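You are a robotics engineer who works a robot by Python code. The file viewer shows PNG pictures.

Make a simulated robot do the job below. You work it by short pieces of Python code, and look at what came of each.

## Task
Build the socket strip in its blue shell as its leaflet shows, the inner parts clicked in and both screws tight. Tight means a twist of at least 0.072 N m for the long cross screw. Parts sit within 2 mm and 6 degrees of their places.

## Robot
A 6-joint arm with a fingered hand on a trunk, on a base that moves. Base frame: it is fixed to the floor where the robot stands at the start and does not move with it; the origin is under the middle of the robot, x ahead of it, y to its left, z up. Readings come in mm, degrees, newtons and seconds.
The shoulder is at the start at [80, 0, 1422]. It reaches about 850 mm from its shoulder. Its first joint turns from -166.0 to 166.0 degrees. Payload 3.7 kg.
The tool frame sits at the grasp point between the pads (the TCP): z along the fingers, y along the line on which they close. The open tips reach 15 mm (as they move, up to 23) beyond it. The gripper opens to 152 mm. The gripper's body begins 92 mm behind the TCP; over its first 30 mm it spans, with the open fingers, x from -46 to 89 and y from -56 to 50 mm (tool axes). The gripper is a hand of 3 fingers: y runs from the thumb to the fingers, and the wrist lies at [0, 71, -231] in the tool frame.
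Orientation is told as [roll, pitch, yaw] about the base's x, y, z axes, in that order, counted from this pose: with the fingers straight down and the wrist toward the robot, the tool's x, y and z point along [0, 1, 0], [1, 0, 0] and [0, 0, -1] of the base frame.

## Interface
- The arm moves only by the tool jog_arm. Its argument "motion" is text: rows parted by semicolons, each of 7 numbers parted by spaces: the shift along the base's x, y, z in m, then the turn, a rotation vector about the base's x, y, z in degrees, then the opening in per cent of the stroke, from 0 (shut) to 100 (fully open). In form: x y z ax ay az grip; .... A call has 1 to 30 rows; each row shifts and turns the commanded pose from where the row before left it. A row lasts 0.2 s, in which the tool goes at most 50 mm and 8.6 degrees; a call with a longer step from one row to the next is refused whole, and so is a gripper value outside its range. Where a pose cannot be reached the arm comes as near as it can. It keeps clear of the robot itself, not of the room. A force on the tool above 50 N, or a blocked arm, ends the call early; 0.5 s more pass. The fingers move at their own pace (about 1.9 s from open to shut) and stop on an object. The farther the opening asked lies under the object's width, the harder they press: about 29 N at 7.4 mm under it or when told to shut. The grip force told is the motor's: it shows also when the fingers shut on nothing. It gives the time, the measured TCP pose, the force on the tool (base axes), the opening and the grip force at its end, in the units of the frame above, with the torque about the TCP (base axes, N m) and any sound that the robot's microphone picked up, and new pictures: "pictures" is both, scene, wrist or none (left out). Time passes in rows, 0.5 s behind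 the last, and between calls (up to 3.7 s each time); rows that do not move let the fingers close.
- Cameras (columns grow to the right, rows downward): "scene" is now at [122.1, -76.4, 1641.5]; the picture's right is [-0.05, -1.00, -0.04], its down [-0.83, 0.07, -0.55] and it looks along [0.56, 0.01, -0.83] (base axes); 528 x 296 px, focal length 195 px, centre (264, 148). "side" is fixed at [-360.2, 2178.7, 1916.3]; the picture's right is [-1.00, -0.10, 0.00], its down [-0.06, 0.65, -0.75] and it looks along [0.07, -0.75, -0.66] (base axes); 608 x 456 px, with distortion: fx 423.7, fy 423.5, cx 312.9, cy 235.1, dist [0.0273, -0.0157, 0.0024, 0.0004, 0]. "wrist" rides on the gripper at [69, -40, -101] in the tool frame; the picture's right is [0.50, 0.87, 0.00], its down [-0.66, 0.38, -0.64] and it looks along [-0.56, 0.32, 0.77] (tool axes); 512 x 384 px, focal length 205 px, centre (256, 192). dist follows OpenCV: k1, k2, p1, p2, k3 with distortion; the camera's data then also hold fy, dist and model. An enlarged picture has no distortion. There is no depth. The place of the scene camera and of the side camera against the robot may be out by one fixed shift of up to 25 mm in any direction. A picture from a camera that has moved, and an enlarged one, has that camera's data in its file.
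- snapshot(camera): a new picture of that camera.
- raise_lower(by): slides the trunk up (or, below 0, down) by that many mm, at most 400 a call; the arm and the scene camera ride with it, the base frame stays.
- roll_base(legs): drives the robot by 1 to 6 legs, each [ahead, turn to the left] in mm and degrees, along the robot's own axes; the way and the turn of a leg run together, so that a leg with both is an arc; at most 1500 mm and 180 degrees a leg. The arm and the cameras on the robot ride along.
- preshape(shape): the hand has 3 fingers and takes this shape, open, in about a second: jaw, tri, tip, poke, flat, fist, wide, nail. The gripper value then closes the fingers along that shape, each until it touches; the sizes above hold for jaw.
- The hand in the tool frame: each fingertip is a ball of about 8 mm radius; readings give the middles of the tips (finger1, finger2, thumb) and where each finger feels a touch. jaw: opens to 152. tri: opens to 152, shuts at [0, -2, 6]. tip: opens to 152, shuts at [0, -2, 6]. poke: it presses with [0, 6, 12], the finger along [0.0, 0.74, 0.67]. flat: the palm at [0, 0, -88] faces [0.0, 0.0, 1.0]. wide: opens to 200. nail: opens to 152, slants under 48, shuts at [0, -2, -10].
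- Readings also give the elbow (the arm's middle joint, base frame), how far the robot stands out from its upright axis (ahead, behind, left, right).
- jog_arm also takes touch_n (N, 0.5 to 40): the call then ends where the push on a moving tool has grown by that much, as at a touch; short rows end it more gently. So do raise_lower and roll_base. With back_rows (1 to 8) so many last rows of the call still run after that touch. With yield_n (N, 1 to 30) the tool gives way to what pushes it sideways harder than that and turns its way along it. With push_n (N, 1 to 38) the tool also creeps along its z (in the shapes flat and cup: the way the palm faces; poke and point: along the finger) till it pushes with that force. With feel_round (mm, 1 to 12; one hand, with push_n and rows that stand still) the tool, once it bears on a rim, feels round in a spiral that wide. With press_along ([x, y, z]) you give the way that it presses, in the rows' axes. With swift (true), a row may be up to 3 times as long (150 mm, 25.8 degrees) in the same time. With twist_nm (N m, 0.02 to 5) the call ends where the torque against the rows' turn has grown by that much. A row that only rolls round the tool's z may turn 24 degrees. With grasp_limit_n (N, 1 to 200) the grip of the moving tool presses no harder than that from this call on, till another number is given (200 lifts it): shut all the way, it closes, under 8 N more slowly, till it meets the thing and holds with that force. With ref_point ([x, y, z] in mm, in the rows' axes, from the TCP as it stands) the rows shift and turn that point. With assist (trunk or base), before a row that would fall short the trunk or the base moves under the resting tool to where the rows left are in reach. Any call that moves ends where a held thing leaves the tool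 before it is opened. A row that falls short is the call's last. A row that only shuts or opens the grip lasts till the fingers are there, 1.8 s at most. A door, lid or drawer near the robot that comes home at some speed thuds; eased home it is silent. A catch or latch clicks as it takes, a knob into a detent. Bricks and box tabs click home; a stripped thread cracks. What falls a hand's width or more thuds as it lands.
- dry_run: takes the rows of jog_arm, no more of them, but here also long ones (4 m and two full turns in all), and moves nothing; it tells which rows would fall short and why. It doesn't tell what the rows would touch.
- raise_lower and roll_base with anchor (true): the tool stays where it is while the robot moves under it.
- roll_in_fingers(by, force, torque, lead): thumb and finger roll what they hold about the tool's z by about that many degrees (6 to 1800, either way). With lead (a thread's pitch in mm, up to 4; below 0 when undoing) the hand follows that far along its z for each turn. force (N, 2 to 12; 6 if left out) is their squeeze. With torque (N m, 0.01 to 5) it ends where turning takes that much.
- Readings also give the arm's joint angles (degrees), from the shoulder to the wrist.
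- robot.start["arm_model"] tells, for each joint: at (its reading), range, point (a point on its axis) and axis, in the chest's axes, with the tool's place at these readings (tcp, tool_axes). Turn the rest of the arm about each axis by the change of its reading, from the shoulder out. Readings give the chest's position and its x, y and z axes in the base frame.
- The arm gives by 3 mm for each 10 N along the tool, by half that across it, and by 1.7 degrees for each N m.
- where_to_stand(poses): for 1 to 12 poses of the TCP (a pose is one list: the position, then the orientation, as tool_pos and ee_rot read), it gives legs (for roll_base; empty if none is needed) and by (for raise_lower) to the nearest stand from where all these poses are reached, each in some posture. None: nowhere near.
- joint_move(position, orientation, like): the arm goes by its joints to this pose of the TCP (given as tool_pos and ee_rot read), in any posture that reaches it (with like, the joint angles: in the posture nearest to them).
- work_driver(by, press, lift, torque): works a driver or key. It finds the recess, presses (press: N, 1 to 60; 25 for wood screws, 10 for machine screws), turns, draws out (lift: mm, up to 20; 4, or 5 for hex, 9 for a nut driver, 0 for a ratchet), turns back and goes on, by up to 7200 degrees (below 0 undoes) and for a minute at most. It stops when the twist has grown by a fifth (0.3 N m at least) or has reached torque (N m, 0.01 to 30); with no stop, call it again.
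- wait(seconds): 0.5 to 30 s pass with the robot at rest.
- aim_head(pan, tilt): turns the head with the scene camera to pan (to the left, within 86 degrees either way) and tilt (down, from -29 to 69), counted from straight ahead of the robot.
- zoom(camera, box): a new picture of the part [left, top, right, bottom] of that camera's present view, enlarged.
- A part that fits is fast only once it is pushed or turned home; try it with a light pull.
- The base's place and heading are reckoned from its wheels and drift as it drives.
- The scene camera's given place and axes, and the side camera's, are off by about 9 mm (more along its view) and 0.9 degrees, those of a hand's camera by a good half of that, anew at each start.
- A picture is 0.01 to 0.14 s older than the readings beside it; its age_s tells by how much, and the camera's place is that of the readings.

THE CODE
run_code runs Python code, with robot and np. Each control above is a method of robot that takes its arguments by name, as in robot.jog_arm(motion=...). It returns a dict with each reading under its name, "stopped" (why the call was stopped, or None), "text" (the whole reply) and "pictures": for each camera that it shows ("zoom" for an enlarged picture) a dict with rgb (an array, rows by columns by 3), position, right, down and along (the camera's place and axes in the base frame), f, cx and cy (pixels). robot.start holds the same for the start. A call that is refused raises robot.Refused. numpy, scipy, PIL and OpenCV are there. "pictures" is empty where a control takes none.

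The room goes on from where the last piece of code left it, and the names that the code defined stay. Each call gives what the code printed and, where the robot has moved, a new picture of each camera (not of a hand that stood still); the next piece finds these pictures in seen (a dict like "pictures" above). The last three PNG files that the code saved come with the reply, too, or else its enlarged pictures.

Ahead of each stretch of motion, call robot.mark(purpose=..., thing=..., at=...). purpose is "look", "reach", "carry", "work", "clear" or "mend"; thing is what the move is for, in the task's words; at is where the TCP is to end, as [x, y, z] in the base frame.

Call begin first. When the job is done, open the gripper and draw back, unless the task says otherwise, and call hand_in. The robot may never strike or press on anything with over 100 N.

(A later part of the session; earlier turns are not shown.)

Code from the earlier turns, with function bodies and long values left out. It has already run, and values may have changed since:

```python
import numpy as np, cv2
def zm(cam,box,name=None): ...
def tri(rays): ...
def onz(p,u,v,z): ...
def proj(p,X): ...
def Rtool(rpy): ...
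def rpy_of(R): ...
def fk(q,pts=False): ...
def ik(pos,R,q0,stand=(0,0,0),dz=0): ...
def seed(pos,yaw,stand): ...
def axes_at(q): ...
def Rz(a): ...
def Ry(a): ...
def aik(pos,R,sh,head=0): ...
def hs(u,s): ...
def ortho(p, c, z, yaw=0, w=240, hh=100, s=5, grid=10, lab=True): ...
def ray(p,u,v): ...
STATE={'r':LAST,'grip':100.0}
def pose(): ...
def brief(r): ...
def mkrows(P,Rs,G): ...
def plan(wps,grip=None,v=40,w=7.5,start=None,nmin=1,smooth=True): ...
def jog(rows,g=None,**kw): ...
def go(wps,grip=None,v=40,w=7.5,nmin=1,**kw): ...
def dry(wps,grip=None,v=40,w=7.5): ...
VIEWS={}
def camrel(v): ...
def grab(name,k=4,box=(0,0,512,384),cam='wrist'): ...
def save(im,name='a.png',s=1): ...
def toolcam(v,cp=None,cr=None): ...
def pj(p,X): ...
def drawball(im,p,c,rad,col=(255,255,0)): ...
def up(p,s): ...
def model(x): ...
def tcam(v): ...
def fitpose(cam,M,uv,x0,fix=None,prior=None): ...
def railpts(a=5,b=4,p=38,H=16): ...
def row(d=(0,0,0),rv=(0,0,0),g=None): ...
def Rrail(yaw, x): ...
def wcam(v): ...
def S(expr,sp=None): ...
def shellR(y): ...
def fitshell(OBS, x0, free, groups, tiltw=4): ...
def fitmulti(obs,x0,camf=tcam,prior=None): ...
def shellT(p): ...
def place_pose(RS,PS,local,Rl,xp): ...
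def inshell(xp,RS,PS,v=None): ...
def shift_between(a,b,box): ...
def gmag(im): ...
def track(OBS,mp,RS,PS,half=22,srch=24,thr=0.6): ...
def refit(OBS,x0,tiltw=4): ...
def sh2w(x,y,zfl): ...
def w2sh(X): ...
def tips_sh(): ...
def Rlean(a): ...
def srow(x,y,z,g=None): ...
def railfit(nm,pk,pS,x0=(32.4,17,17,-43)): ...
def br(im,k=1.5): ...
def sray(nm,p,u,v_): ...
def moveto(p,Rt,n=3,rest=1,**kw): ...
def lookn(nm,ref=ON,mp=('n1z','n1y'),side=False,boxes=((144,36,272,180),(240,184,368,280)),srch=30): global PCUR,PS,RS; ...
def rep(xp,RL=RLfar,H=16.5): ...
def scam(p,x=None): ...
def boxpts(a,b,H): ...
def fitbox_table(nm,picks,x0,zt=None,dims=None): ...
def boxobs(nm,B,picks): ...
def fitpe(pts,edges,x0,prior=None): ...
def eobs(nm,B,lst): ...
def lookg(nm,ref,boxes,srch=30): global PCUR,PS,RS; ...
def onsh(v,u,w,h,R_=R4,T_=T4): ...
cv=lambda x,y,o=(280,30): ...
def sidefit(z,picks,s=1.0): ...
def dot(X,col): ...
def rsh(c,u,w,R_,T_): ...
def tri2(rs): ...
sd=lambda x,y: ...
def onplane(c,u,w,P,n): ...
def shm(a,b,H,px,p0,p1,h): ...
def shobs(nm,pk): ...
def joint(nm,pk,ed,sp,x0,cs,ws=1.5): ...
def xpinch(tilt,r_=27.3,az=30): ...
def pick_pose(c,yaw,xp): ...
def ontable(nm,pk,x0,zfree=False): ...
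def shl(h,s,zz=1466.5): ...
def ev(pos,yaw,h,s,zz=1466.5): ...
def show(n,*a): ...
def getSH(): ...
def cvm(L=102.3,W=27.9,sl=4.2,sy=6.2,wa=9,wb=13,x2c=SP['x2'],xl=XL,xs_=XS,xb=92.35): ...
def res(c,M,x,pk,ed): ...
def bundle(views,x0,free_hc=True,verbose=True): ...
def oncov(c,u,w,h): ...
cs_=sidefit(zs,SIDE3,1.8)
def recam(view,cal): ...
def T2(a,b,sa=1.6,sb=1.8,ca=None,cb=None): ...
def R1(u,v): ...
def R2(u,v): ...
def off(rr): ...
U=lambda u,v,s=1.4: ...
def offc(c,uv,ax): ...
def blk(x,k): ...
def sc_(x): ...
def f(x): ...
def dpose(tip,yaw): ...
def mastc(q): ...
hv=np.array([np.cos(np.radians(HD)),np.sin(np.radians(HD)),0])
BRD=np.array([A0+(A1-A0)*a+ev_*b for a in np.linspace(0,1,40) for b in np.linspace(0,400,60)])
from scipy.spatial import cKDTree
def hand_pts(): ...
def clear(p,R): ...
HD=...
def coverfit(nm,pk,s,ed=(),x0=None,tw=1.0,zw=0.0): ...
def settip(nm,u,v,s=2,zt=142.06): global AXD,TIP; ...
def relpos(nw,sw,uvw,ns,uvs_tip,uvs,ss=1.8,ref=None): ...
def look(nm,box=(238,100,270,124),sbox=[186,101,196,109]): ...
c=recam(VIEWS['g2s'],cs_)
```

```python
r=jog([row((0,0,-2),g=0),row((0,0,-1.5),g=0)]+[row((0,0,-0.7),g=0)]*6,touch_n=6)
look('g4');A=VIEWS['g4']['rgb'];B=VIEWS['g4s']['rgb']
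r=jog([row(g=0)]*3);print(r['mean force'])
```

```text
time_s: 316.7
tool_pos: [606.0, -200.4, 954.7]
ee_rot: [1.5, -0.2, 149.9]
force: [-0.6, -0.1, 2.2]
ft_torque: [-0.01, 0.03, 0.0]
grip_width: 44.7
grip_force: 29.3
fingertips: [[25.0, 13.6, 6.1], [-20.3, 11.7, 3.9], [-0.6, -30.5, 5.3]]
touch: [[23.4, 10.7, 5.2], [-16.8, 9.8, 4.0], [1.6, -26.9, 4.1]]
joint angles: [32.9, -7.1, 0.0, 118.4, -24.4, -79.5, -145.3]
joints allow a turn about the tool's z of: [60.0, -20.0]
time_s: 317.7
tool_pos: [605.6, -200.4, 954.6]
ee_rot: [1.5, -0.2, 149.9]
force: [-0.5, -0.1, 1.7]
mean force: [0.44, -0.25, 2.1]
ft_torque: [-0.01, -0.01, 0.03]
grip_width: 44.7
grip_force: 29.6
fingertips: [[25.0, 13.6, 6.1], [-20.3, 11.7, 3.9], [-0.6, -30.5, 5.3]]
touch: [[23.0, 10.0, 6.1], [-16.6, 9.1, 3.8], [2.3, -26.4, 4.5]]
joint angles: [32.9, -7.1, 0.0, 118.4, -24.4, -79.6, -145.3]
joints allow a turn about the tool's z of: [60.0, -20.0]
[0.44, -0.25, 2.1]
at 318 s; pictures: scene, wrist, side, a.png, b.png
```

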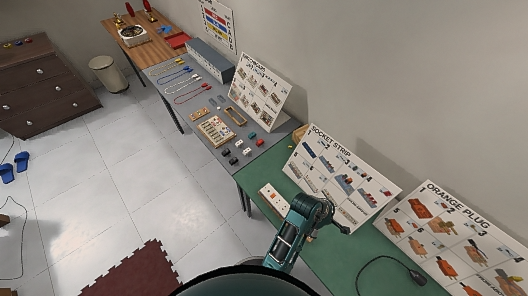

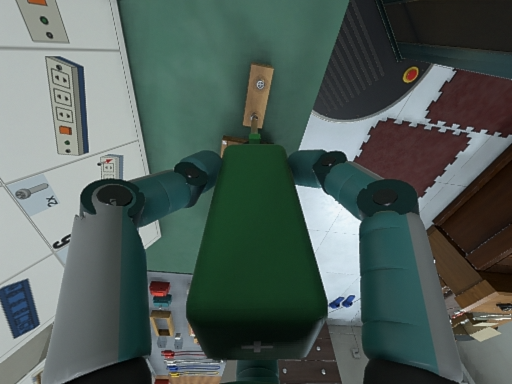

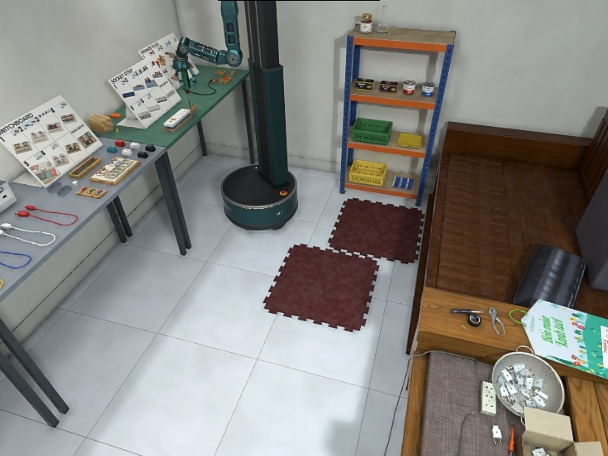

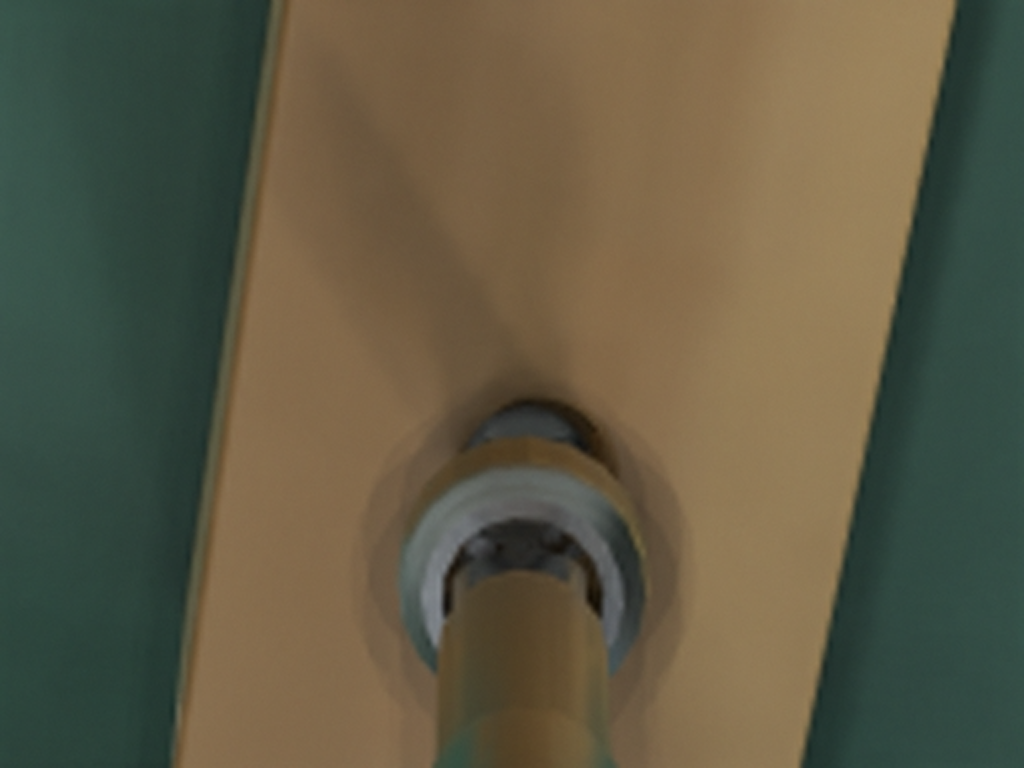

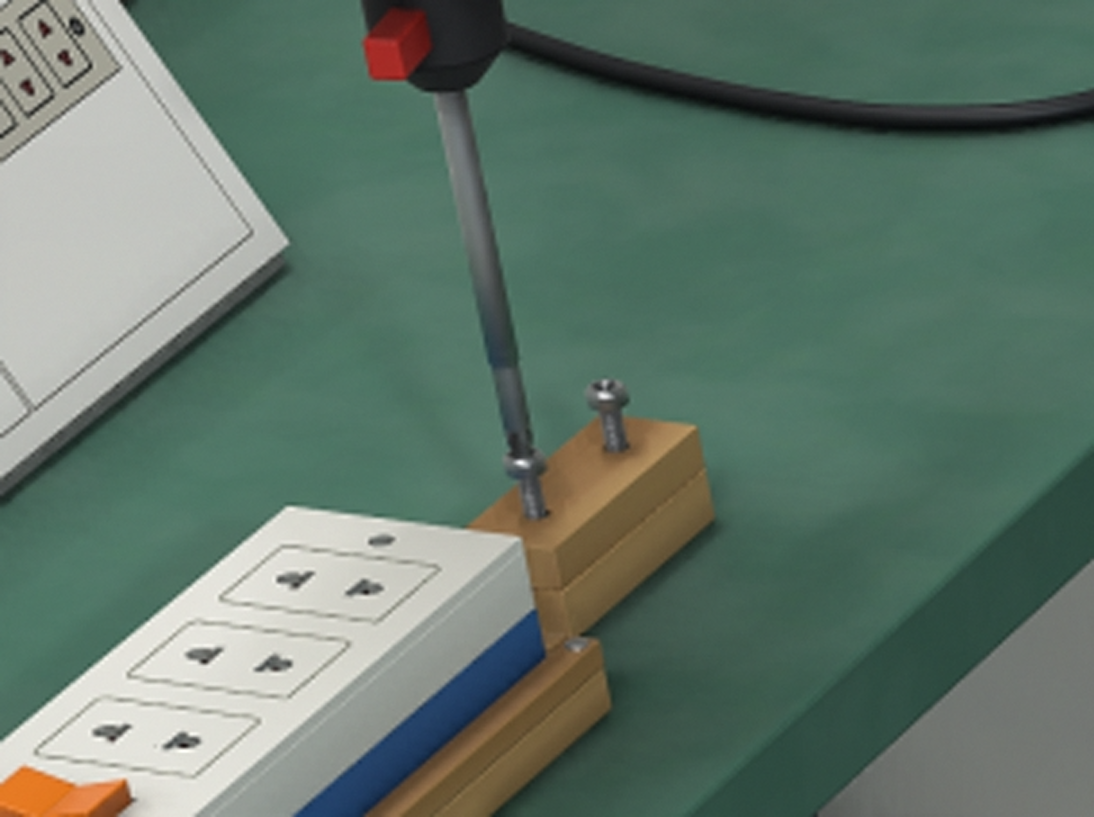

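```python
r=jog([row((-0.05,0,0.4),g=0)]*6+[row((0,0,0.3),g=0)]*3)
look('g5')
ims=[VIEWS[n+'s']['rgb'][190:310,255:335] for n in ('g1','g2','g3','g4','g5')]
save(np.hstack(ims),'c.png',3)
```

```text
time_s: 320.2
tool_pos: [604.2, -200.8, 954.7]
ee_rot: [1.5, -0.3, 149.9]
force: [0.4, 0.1, -3.6]
ft_torque: [-0.02, -0.02, 0.04]
grip_width: 44.7
grip_force: 29.1
fingertips: [[25.0, 13.6, 6.1], [-20.3, 11.7, 3.9], [-0.6, -30.5, 5.3]]
touch: [[22.8, 9.6, 6.7], [-16.8, 10.7, 4.2], [2.5, -27.5, 5.2]]
joint angles: [33.1, -7.2, 0.0, 119.0, -24.2, -79.9, -145.6]
joints allow a turn about the tool's z of: [60.0, -20.0]
at 320 s; pictures: scene, wrist, side, a.png, b.png, c.png
```

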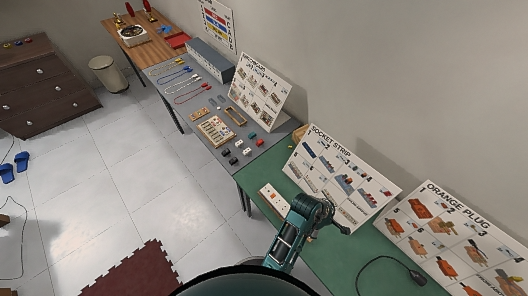

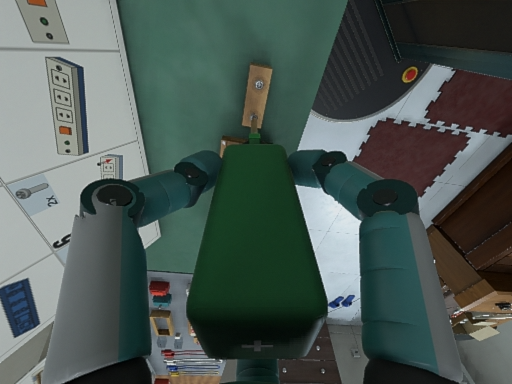

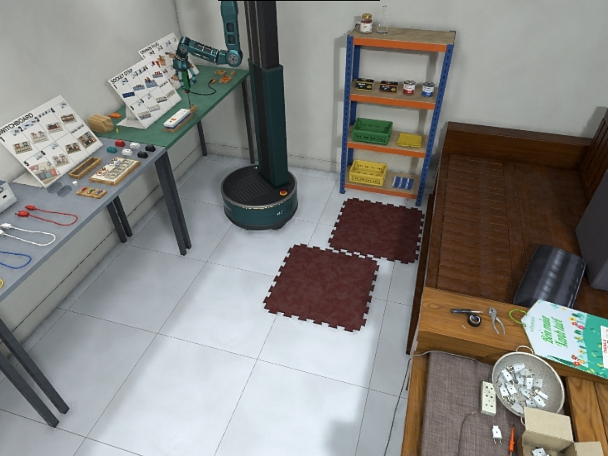

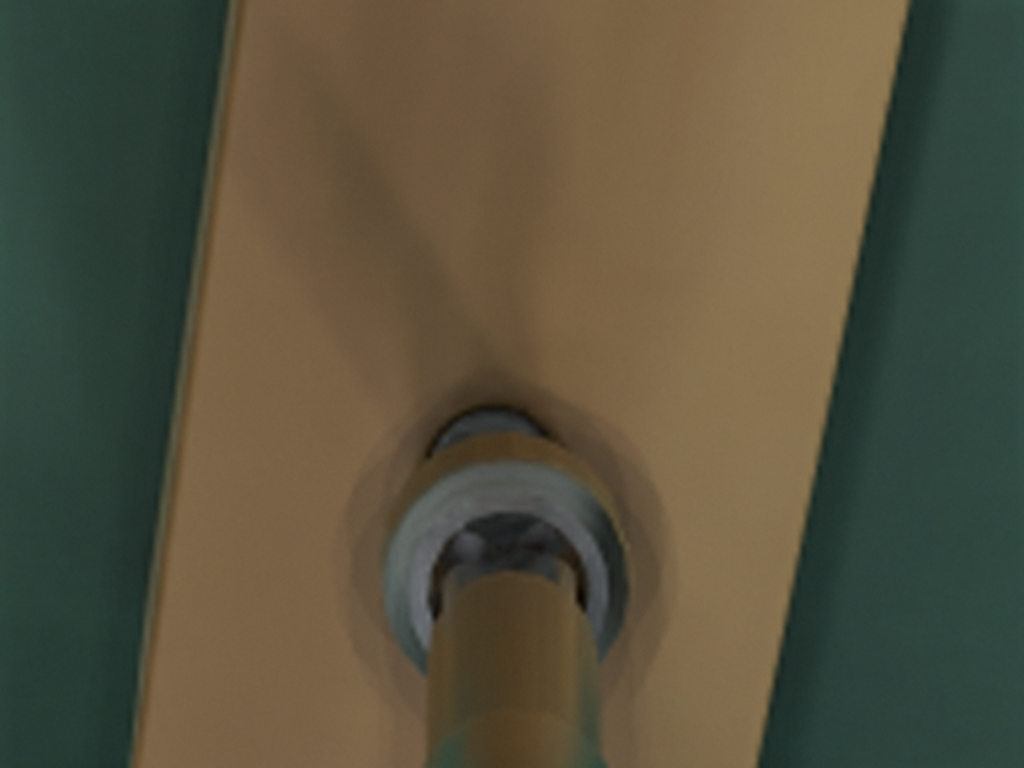

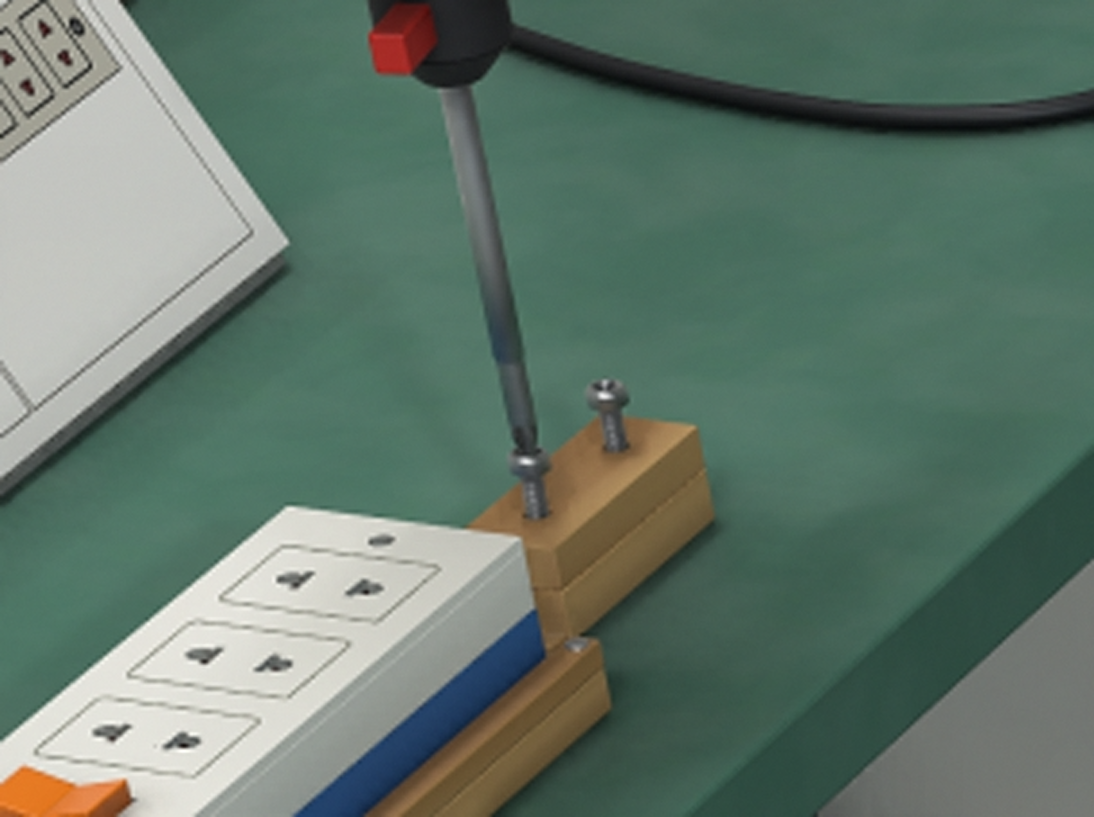

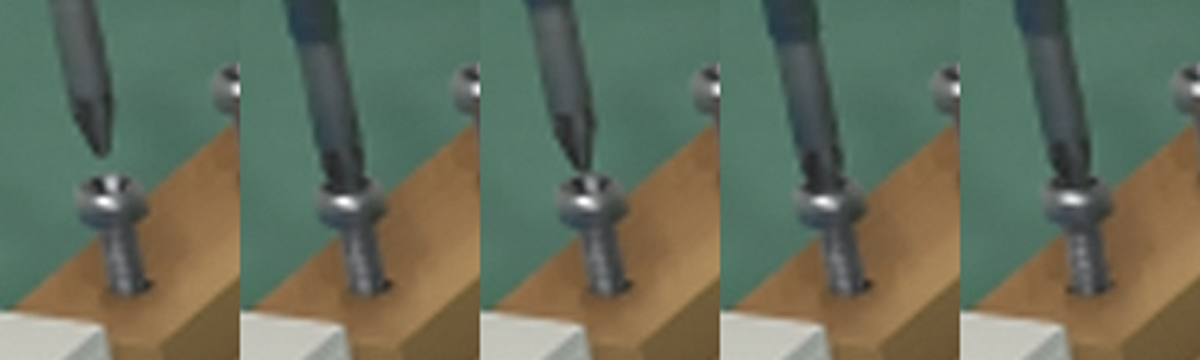

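```python
r=jog([row((0.6,0.5,-0.8),g=0),row((0,0,-0.9),g=0)])
look('g6')
ims=[VIEWS[n+'s']['rgb'][190:310,255:335] for n in ('g1','g2','g4','g5','g6')]
save(np.hstack(ims),'c.png',3)
```

```text
time_s: 321.4
tool_pos: [604.9, -200.4, 953.8]
ee_rot: [1.5, -0.2, 149.9]
force: [-0.5, -0.1, -0.8]
ft_torque: [0.02, 0.02, 0.01]
grip_width: 44.7
grip_force: 29.5
fingertips: [[25.0, 13.6, 6.1], [-20.3, 11.7, 3.9], [-0.6, -30.5, 5.3]]
touch: [[23.5, 9.9, 5.6], [-16.3, 8.7, 4.3], [2.1, -26.6, 5.7]]
joint angles: [32.7, -7.1, 0.0, 118.6, -24.4, -79.7, -145.2]
joints allow a turn about the tool's z of: [60.0, -20.0]
at 322 s; pictures: scene, wrist, side, a.png, b.png, c.png
```

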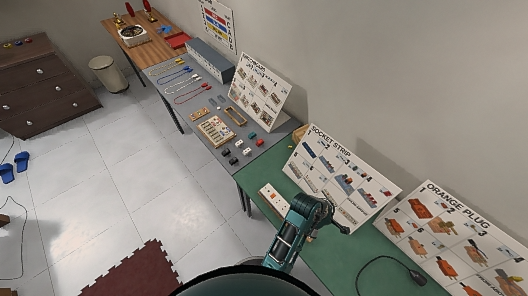

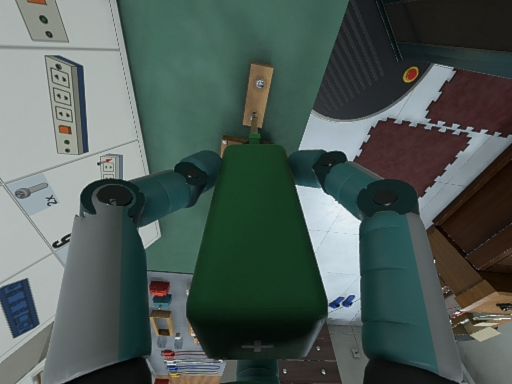

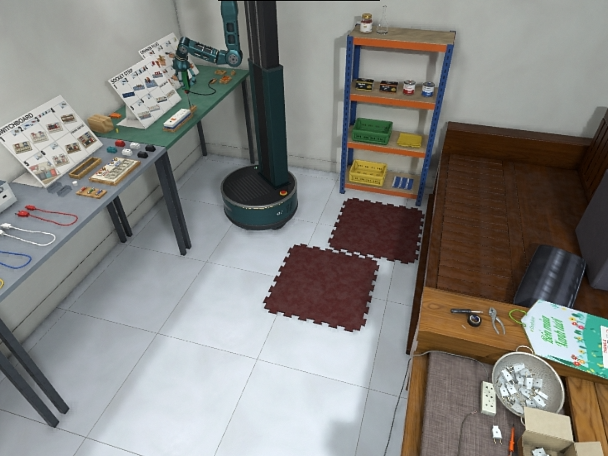

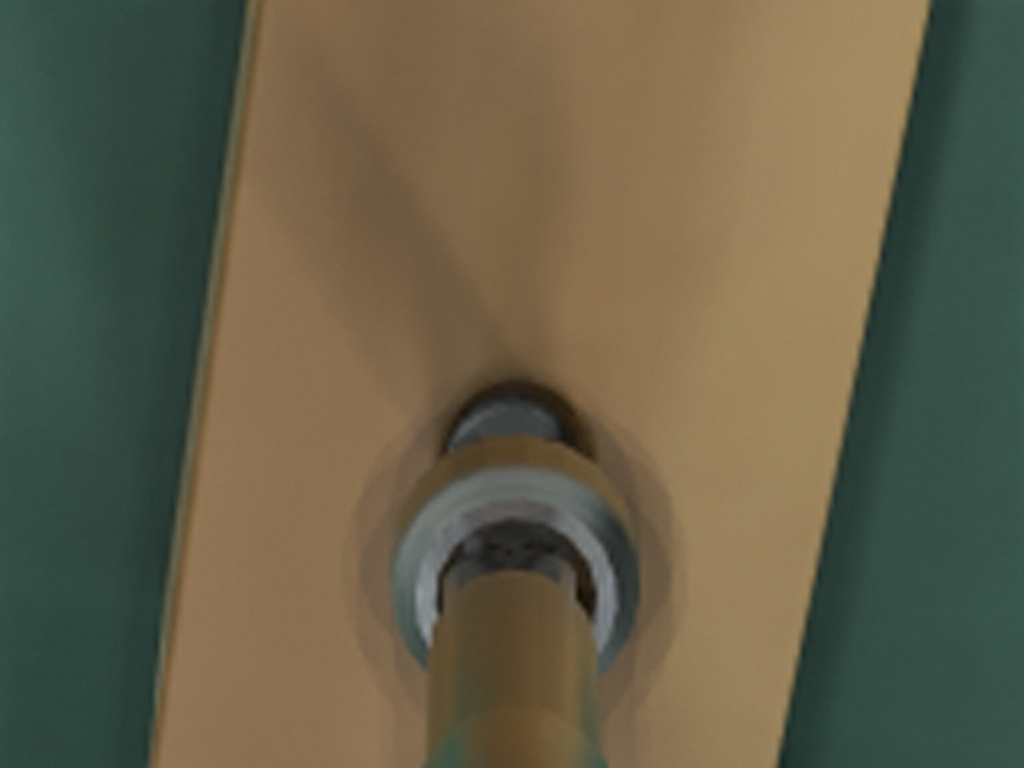

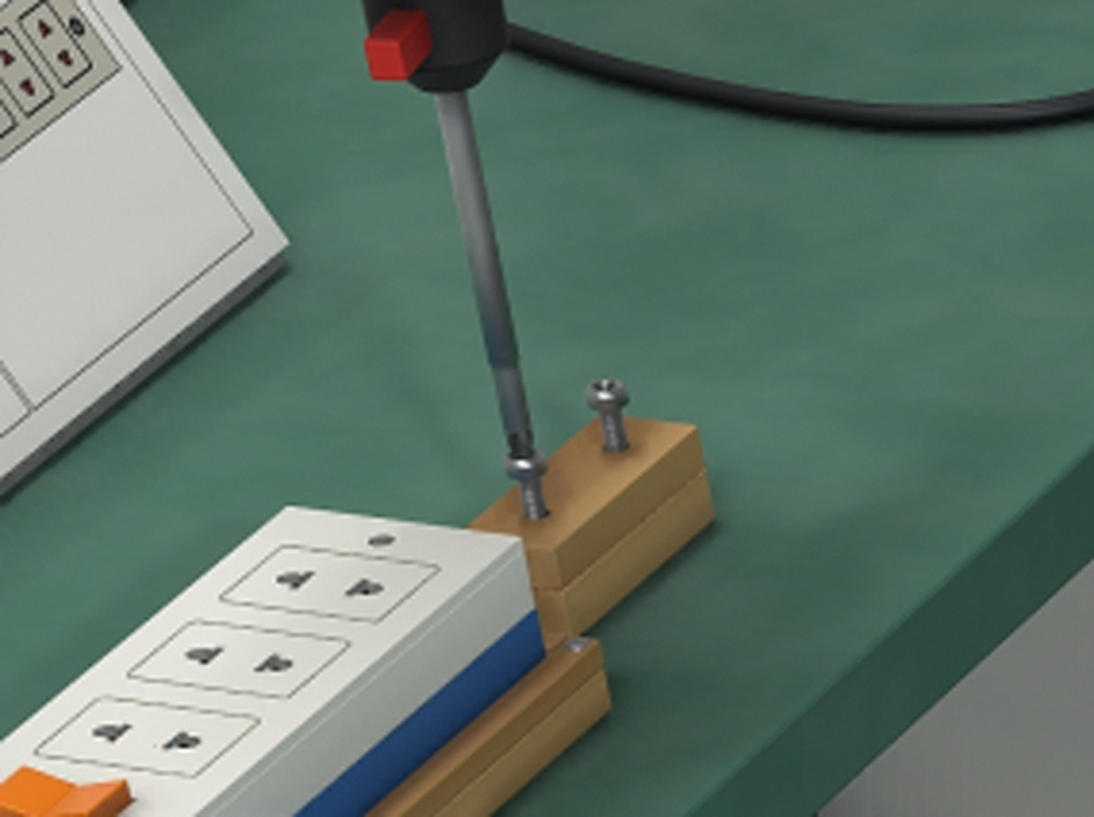

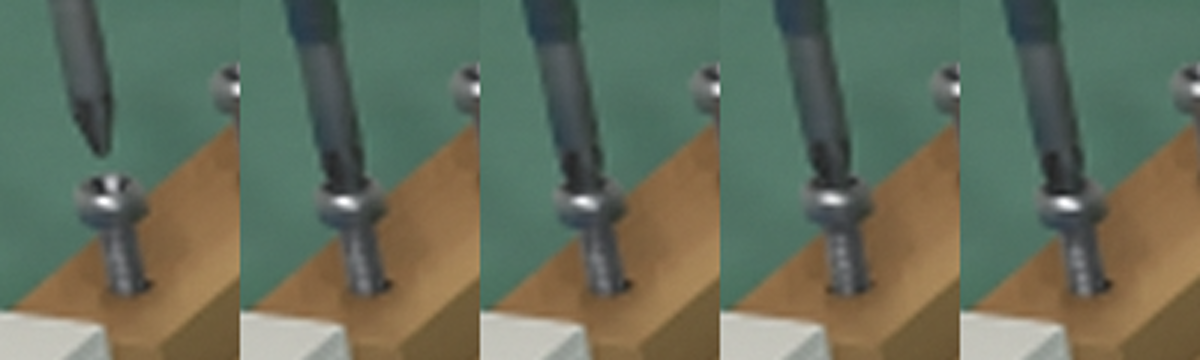

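```python
r=jog([row((0.1,-0.3,2),g=0),row((0,-0.1,2.5),g=0)])
look('g7')
ims=[VIEWS[n+'s']['rgb'][190:310,255:335] for n in ('g1','g2','g5','g6','g7')]
save(np.hstack(ims),'c.png',3)
```

```text
time_s: 322.2
tool_pos: [605.2, -199.1, 958.3]
ee_rot: [1.5, -0.3, 149.9]
force: [0.0, 0.4, -3.0]
ft_torque: [0.0, -0.01, 0.03]
grip_width: 44.7
grip_force: 29.3
fingertips: [[25.0, 13.6, 6.1], [-20.3, 11.7, 3.9], [-0.6, -30.5, 5.3]]
touch: [[22.8, 9.7, 4.9], [-16.8, 10.2, 4.3], [2.4, -27.2, 5.0]]
joint angles: [32.7, -7.0, 0.0, 119.3, -24.4, -80.4, -145.5]
joints allow a turn about the tool's z of: [60.0, -20.0]
at 322 s; pictures: scene, wrist, side, a.png, b.png, c.png
```

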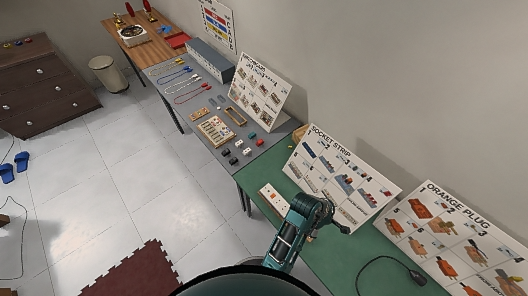

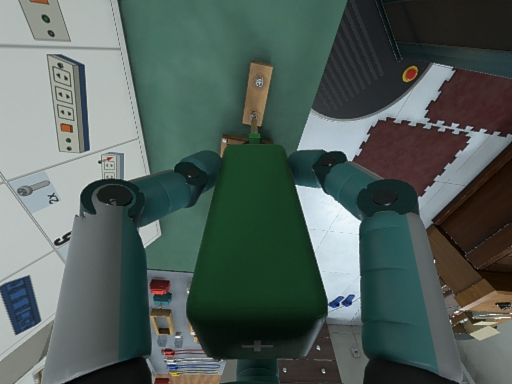

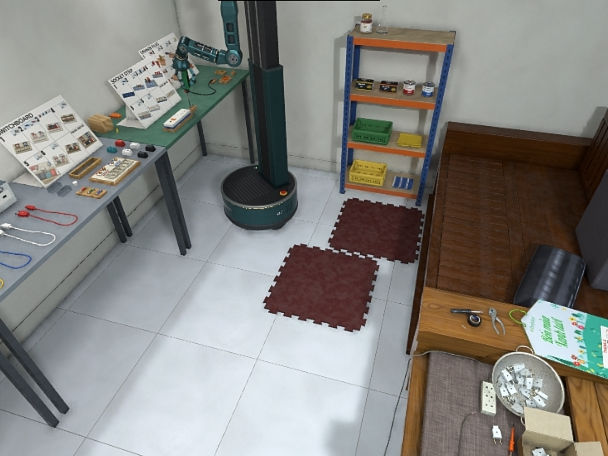

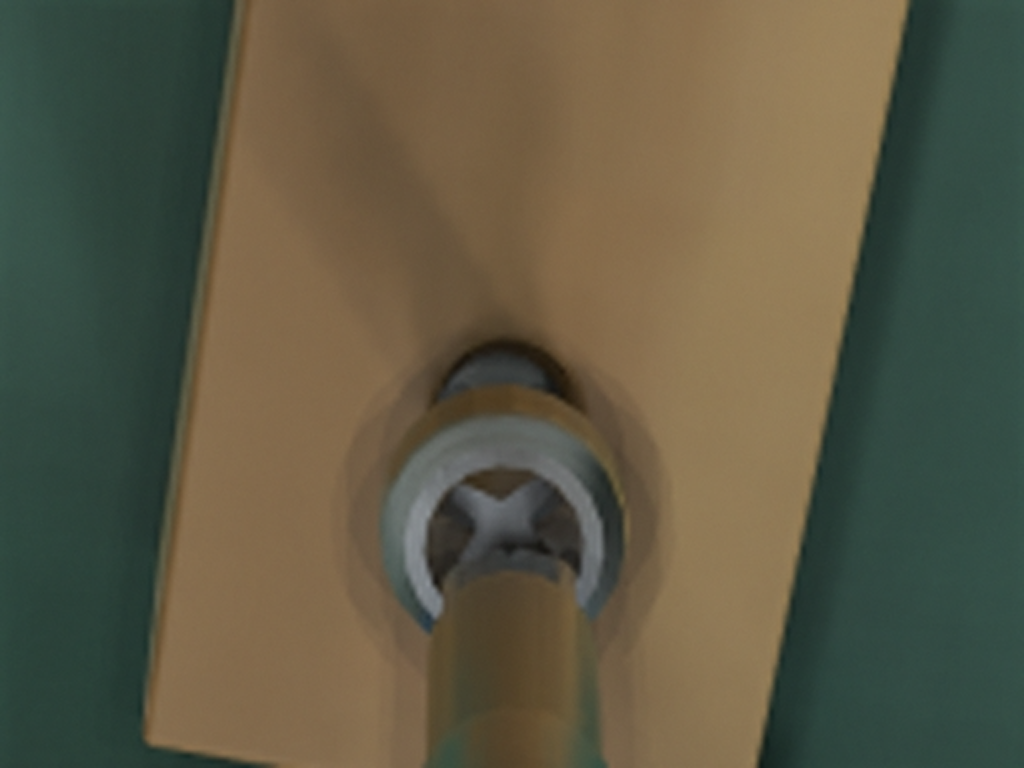

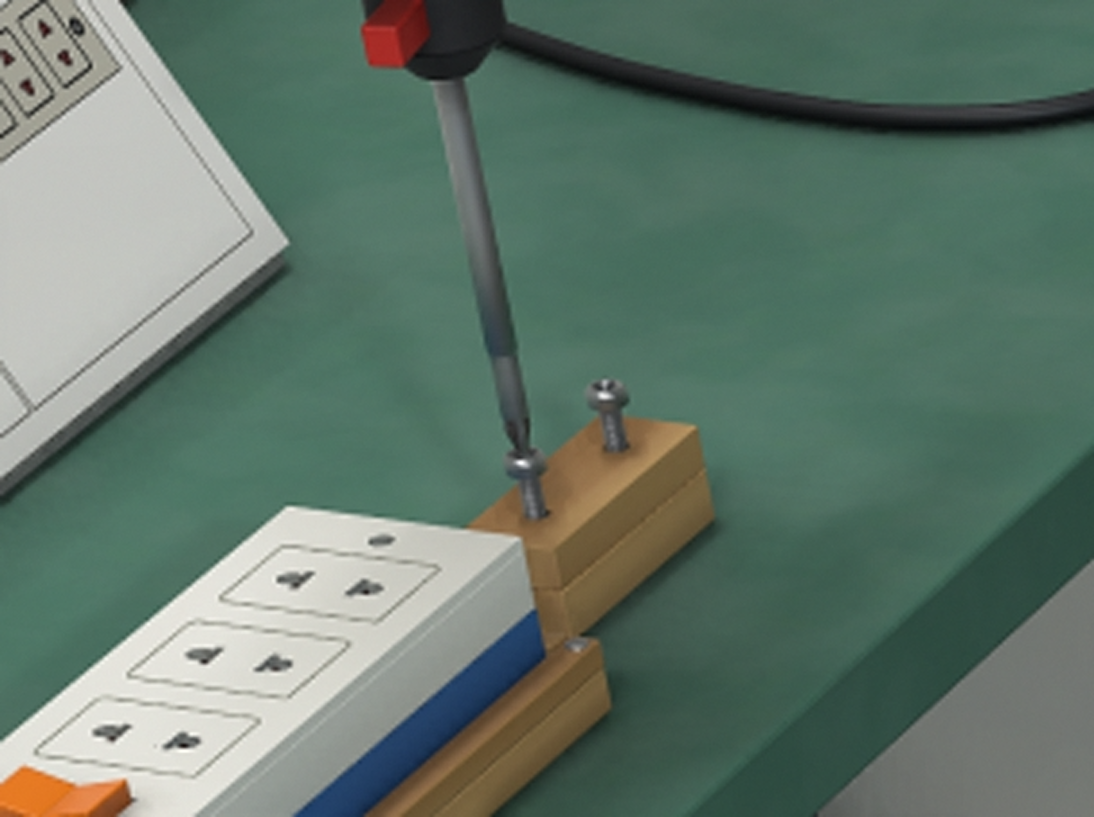

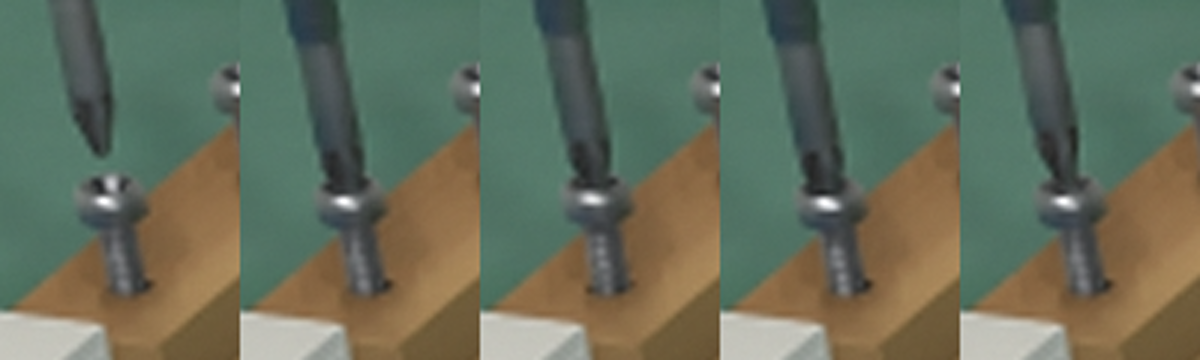

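```python
SHF=np.array([507.45,-13.0,1465.6])
TF={'s1':[604,-196,820],'s2':[598,-231,820],'hR':[615,-137,836],'hL':[648,45,836]}
for back in (0,20,40,60):
    sh=SHF-back*hv;print('back',back)
    for n,X in TF.items():
        out=[]
        for yaw in range(0,240,10):
            ms=[]
            for dz in (0,35):
                q,m=aik(np.array(X)+[0,0,dz],Rtool([0,0,yaw]),sh,41);ms.append((m,mastc(q)))
            m=min(a for a,b in ms);mc=min(b for a,b in ms)
            if m>3 and mc>-5: out.append('%d(%d,%d)'%(yaw,m,mc))
        print('  ',n,' '.join(out))
for back in (0,20,40,60):
    q,m=aik([1033.6,72.9,929],Rtool([0,0,132]),SHF-back*hv,41);print(back,q,m)
```

```text
back 0
   s1 10(4,93) 20(9,91) 30(15,89) 40(21,87) 50(27,86) 60(35,85) 70(38,86) 80(37,89) 90(36,95) 100(27,103) 110(8,113) 130(17,133) 140(34,139) 150(37,142) 160(38,142) 170(39,139) 180(31,134) 190(24,128) 200(18,121) 210(12,114) 220(7,108)
   s2 10(7,94) 20(13,95) 30(19,95) 40(25,95) 50(32,96) 60(39,97) 70(41,99) 80(40,103) 90(32,108) 100(15,115) 120(6,128) 130(24,132) 140(39,134) 150(40,133) 160(40,129) 170(36,124) 180(29,118) 190(22,111) 200(16,104) 210(10,97) 220(5,91)
   hR 30(3,67) 40(9,60) 50(14,54) 60(21,47) 70(28,42) 80(31,39) 90(30,39) 100(29,44) 110(29,55) 120(18,71) 140(14,113) 150(29,130) 160(29,141) 170(30,147) 180(31,147) 190(29,145) 200(22,140) 210(16,134) 220(10,128) 230(4,122)
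   hL 110(7,-1)
back 20
   s1 20(6,88) 30(11,85) 40(17,82) 50(24,79) 60(30,77) 70(38,75) 80(37,76) 90(36,80) 100(36,87) 110(19,96) 130(6,118) 140(25,127) 150(36,133) 160(37,136) 170(38,135) 180(35,132) 190(28,128) 200(21,122) 210(15,116) 220(9,110) 230(4,105)
   s2 10(5,94) 20(10,94) 30(16,93) 40(22,92) 50(29,91) 60(36,91) 70(41,92) 80(40,94) 90(39,99) 100(24,105) 110(6,112) 130(16,125) 140(32,129) 150(39,131) 160(40,129) 170(39,126) 180(32,121) 190(25,115) 200(18,108) 210(12,102) 220(7,96)
   hR 40(5,57) 50(10,49) 60(16,42) 70(23,34) 80(30,29) 90(31,25) 100(30,25) 110(29,30) 120(29,41) 130(11,58) 150(20,100) 160(29,116) 170(29,126) 180(30,131) 190(31,132) 200(27,130) 210(20,126) 220(14,121) 230(8,116)
   hL 110(7,18) 120(13,7) 130(19,-4)
back 40
   s1 20(3,86) 30(8,83) 40(14,78) 50(20,74) 60(26,70) 70(34,67) 80(38,65) 90(37,66) 100(36,70) 110(30,78) 120(11,88) 140(15,111) 150(33,120) 160(36,125) 170(37,128) 180(38,127) 190(32,124) 200(25,120) 210(18,115) 220(12,110) 230(7,106)
   s2 20(7,93) 30(13,91) 40(19,88) 50(25,86) 60(32,85) 70(39,84) 80(40,85) 90(39,88) 100(32,93) 110(15,100) 130(7,115) 140(25,121) 150(38,125) 160(39,126) 170(40,124) 180(35,121) 190(28,116) 200(21,111) 210(15,105) 220(10,100) 230(4,95)
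   hR 50(7,48) 60(12,40) 70(19,32) 80(25,24) 90(32,18) 100(31,14) 110(30,14) 120(29,19) 130(25,31) 140(3,47) 150(4,67) 160(26,86) 170(29,101) 180(30,110) 190(31,115) 200(32,116) 210(25,115) 220(18,112) 230(12,109)
   hL 110(6,37) 120(12,26) 130(18,14) 140(25,3)
back 60
   s1 30(5,82) 40(10,77) 50(16,71) 60(23,66) 70(29,61) 80(37,57) 90(37,56) 100(36,57) 110(36,61) 120(22,70) 140(3,93) 150(23,103) 160(36,112) 170(36,117) 180(37,119) 190(36,118) 200(29,116) 210(22,112) 220(16,108) 230(10,105)
   s2 20(5,92) 30(10,89) 40(15,86) 50(22,83) 60(28,80) 70(35,78) 80(40,77) 90(39,78) 100(38,81) 110(24,87) 120(6,95) 140(16,111) 150(33,116) 160(38,120) 170(40,120) 180(39,119) 190(32,115) 200(25,111) 210(18,106) 220(12,102) 230(7,98)
   hR 50(3,51) 60(9,42) 70(15,33) 80(21,25) 90(28,16) 100(32,10) 110(31,6) 120(30,6) 130(29,12) 140(17,23) 160(12,56) 170(29,73) 180(30,87) 190(31,95) 200(32,100) 210(30,101) 220(23,101) 230(16,99)
   hL 110(6,56) 120(12,45) 130(18,33) 140(25,22) 150(32,10) 160(35,-1)
0 [  24.87   38.98    0.     44.89  -38.32  -68.87 -106.42] 24.892209773574116
20 [  23.94   46.06    0.     30.61  -40.48  -63.88 -100.65] 10.606607491548473
40 None -9.230334284206492
60 None -25.31685280508964
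at 322 s; pictures: none, as the robot has not moved
```

```python
settip('g7',511,557)
p,R=dpose([0,0,0],150);E150=rpy_of(R);print(E150)
tp,tR=pose()
robot.mark(purpose='mend',thing='electric driver',at=[1033,72,930])
rows,Y,g=plan([(tp+[0,2,22],E150),([650,-58,1024],E150)],0,v=28)
t=robot.dry_run(motion='; '.join(rows))['text'];print(len(rows),t)
hv=np.array([np.cos(np.radians(HD)),np.sin(np.radians(HD)),0])
print([int(clear(Y[-1,:3]+hv*k,Rtool(Y[-1,3:]))) for k in range(0,281,20)])
if 'every row is in reach' in t:
    r=jog(rows)
    if r['stopped'] is None:
        r=robot.roll_base(legs=[[255,0]]); STATE['r']=r; brief(r)
        SH,HD=getSH();print(SH,HD)
        v=grab('h1',2); save(v['rgb'],'a.png',1)
```

```text
TIP [ -4.82   0.1  142.06] lean [-1.19 -0.18]
[  1.19  -0.18 150.  ]
8 every row is in reach
fingertips at the last pose, as now bent (base frame): [[625.0, -74.0, 1018.0], [650.0, -35.0, 1020.0], [677.0, -75.0, 1019.0]]
[149, 138, 127, 116, 105, 94, 83, 72, 61, 51, 47, 49, 52, 56, 64]
time_s: 324.4
tool_pos: [648.0, -60.0, 1021.6]
ee_rot: [0.9, 0.0, 150.0]
force: [0.1, -0.2, -3.3]
ft_torque: [0.01, 0.02, 0.01]
grip_width: 44.5
grip_force: 29.5
fingertips: [[25.0, 13.6, 6.1], [-20.3, 11.7, 3.9], [-0.6, -30.5, 5.3]]
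touch: [[22.0, 10.0, 5.7], [-16.7, 10.3, 3.7], [2.1, -26.5, 5.0]]
joint angles: [9.5, 10.9, 0.0, 112.9, -35.2, -100.2, -133.2]
joints allow a turn about the tool's z of: [30.0, -40.0]
time_s: 326.4
tool_pos: [843.1, 103.3, 1023.2]
ee_rot: [0.8, 0.0, 150.0]
force: [-0.1, 0.4, -3.1]
ft_torque: [-0.01, -0.04, 0.0]
grip_width: 44.5
grip_force: 28.7
fingertips: [[25.0, 13.6, 6.1], [-20.3, 11.7, 3.9], [-0.6, -30.5, 5.3]]
touch: [[22.7, 9.7, 5.5], [-16.8, 10.3, 3.9], [2.9, -27.2, 4.0]]
joint angles: [9.7, 10.8, 0.0, 112.9, -35.2, -100.1, -133.2]
[ 495.09  -31.94 1464.7 ] 40.4
at 326 s; pictures: scene, wrist, side, a.png
```

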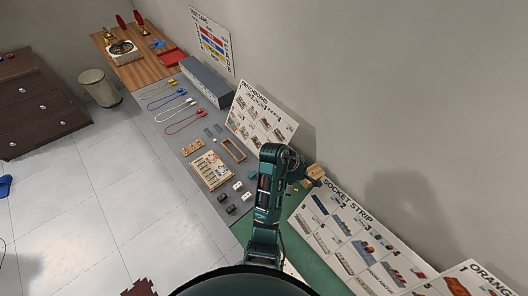

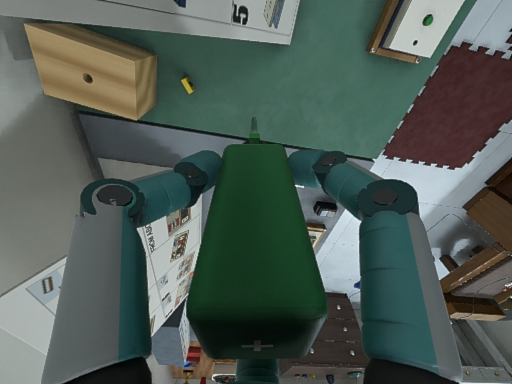

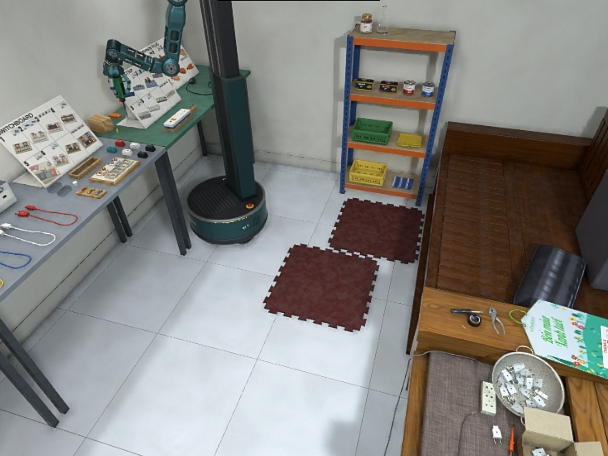

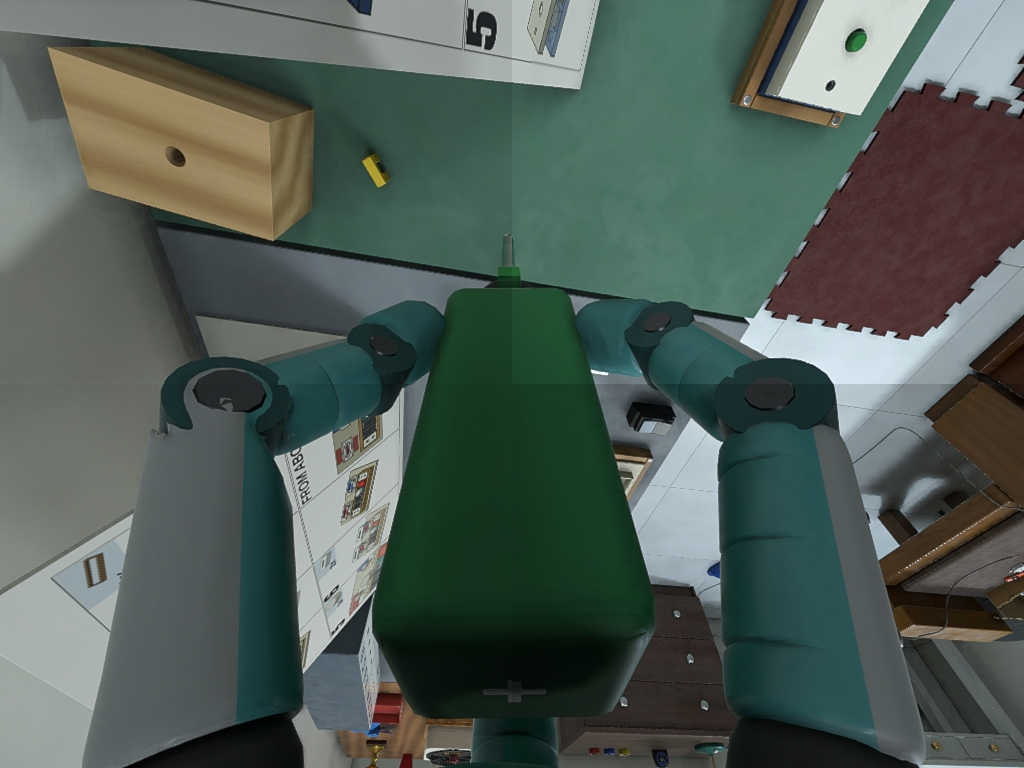

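```python
c=wcam(VIEWS['h1'])
B=[onz(c,*uv,850) for uv in ((48,46),(270,121),(274,240),(88,187))];H=onz(c,175,156,850)
print(np.round(B,1),H.round(1),np.linalg.norm(B[0]-B[1]),np.linalg.norm(B[1]-B[2]),np.degrees(np.arctan2(*(B[0]-B[1])[1::-1])))
print('hL',onz(c,830,85,822.5).round(1),'lamp',onz(c,855,40,825).round(1),'leaflet BL',onz(c,581,71,790).round(1))
v=grab('h1t',16,(238,100,270,124)); save(v['rgb'],'a.png',2)
```

```text
[[1077.2   20.9  850. ]
 [ 976.9   53.3  850. ]
 [ 999.2  120.1  850. ]
 [1100.3   87.3  850. ]] [1038.8   70.6  850. ] 105.37393799674322 70.44682825404398 -17.894886165401005
hL [652.9  38.7 822.5] lamp [650.6  18.3 825. ] leaflet BL [796.7  33.3 790. ]
at 326 s; pictures: a.png
```

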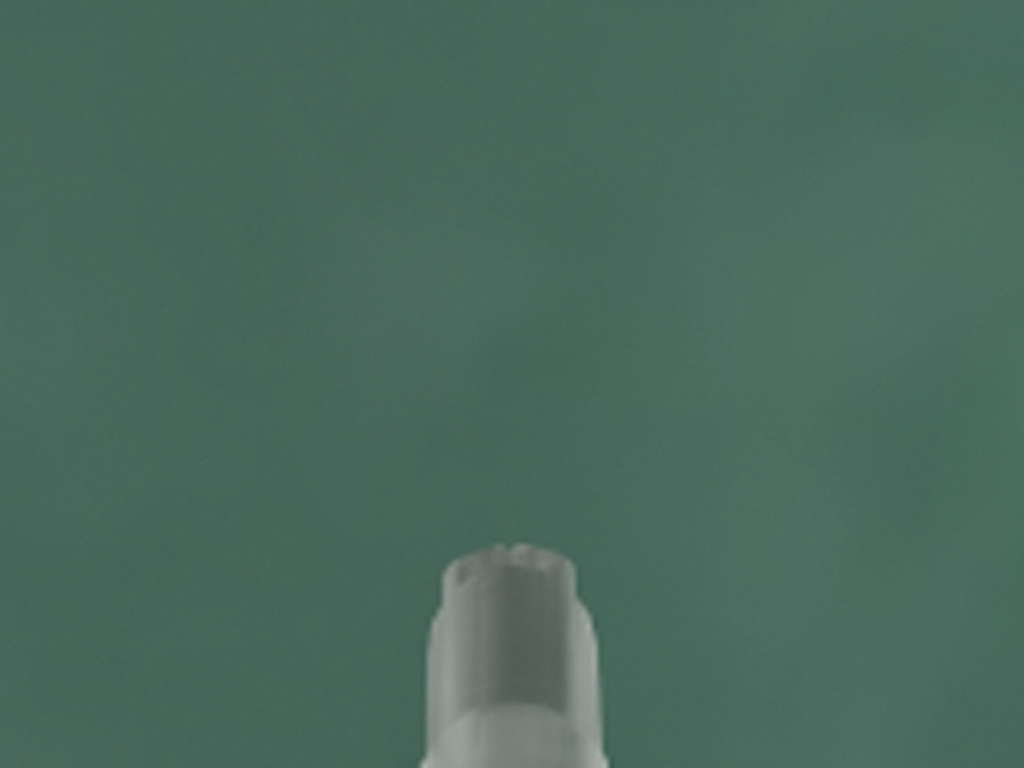

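```python
settip('h1t',512,553)
KT=cKDTree(BRD+[3.3,-4.1,0])
p,R=dpose(H+[0,0,12],132.2);E=rpy_of(R)
wps=[([930,108,1056],[1,-0.1,142]),([1015,96,1056],[1.1,-0.2,135]),(p,E)]
rows,Y,g=plan(wps,0,v=32)
print([int(clear(y[:3],Rtool(y[3:]))) for y in Y],p.round(1),E)
t=robot.dry_run(motion='; '.join(rows+[row((0,0,-25),g=0)]*3))['text'];print(t)
print(aik(p-[0,0,75],R,SH,HD))
if 'every row is in reach' in t:
    r=jog(rows)
    look('h2',sbox=[80,96,120,134])
```

```text
TIP [ -4.67   0.06 142.06] lean [-1.13 -0.19]
[57, 54, 51, 51, 55, 57, 58, 54, 43, 40] [1037.8   68.9 1004.1] [  1.13  -0.19 132.2 ]
every row is in reach
fingertips at the last pose, as now bent (base frame): [[1012.0, 64.0, 923.0], [1047.0, 93.0, 924.0], [1060.0, 47.0, 924.0]]
(array([ 23.07,  49.86,   0.  ,  22.76, -41.8 , -61.76, -98.35]), np.float64(2.7595373921612634))
time_s: 329.2
tool_pos: [1041.3, 68.5, 1004.7]
ee_rot: [1.1, -0.3, 132.4]
force: [0.4, -0.5, -3.2]
ft_torque: [-0.02, -0.01, -0.02]
grip_width: 44.7
grip_force: 29.0
fingertips: [[25.0, 13.6, 6.1], [-20.3, 11.7, 3.9], [-0.6, -30.5, 5.3]]
touch: [[22.8, 9.7, 5.8], [-16.3, 10.6, 3.5], [2.4, -27.3, 5.1]]
joint angles: [23.6, 43.0, 0.0, 53.9, -36.3, -80.3, -114.9]
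joints allow a turn about the tool's z of: [30.0, -50.0]
at 329 s; pictures: scene, wrist, side, a.png, b.png
```

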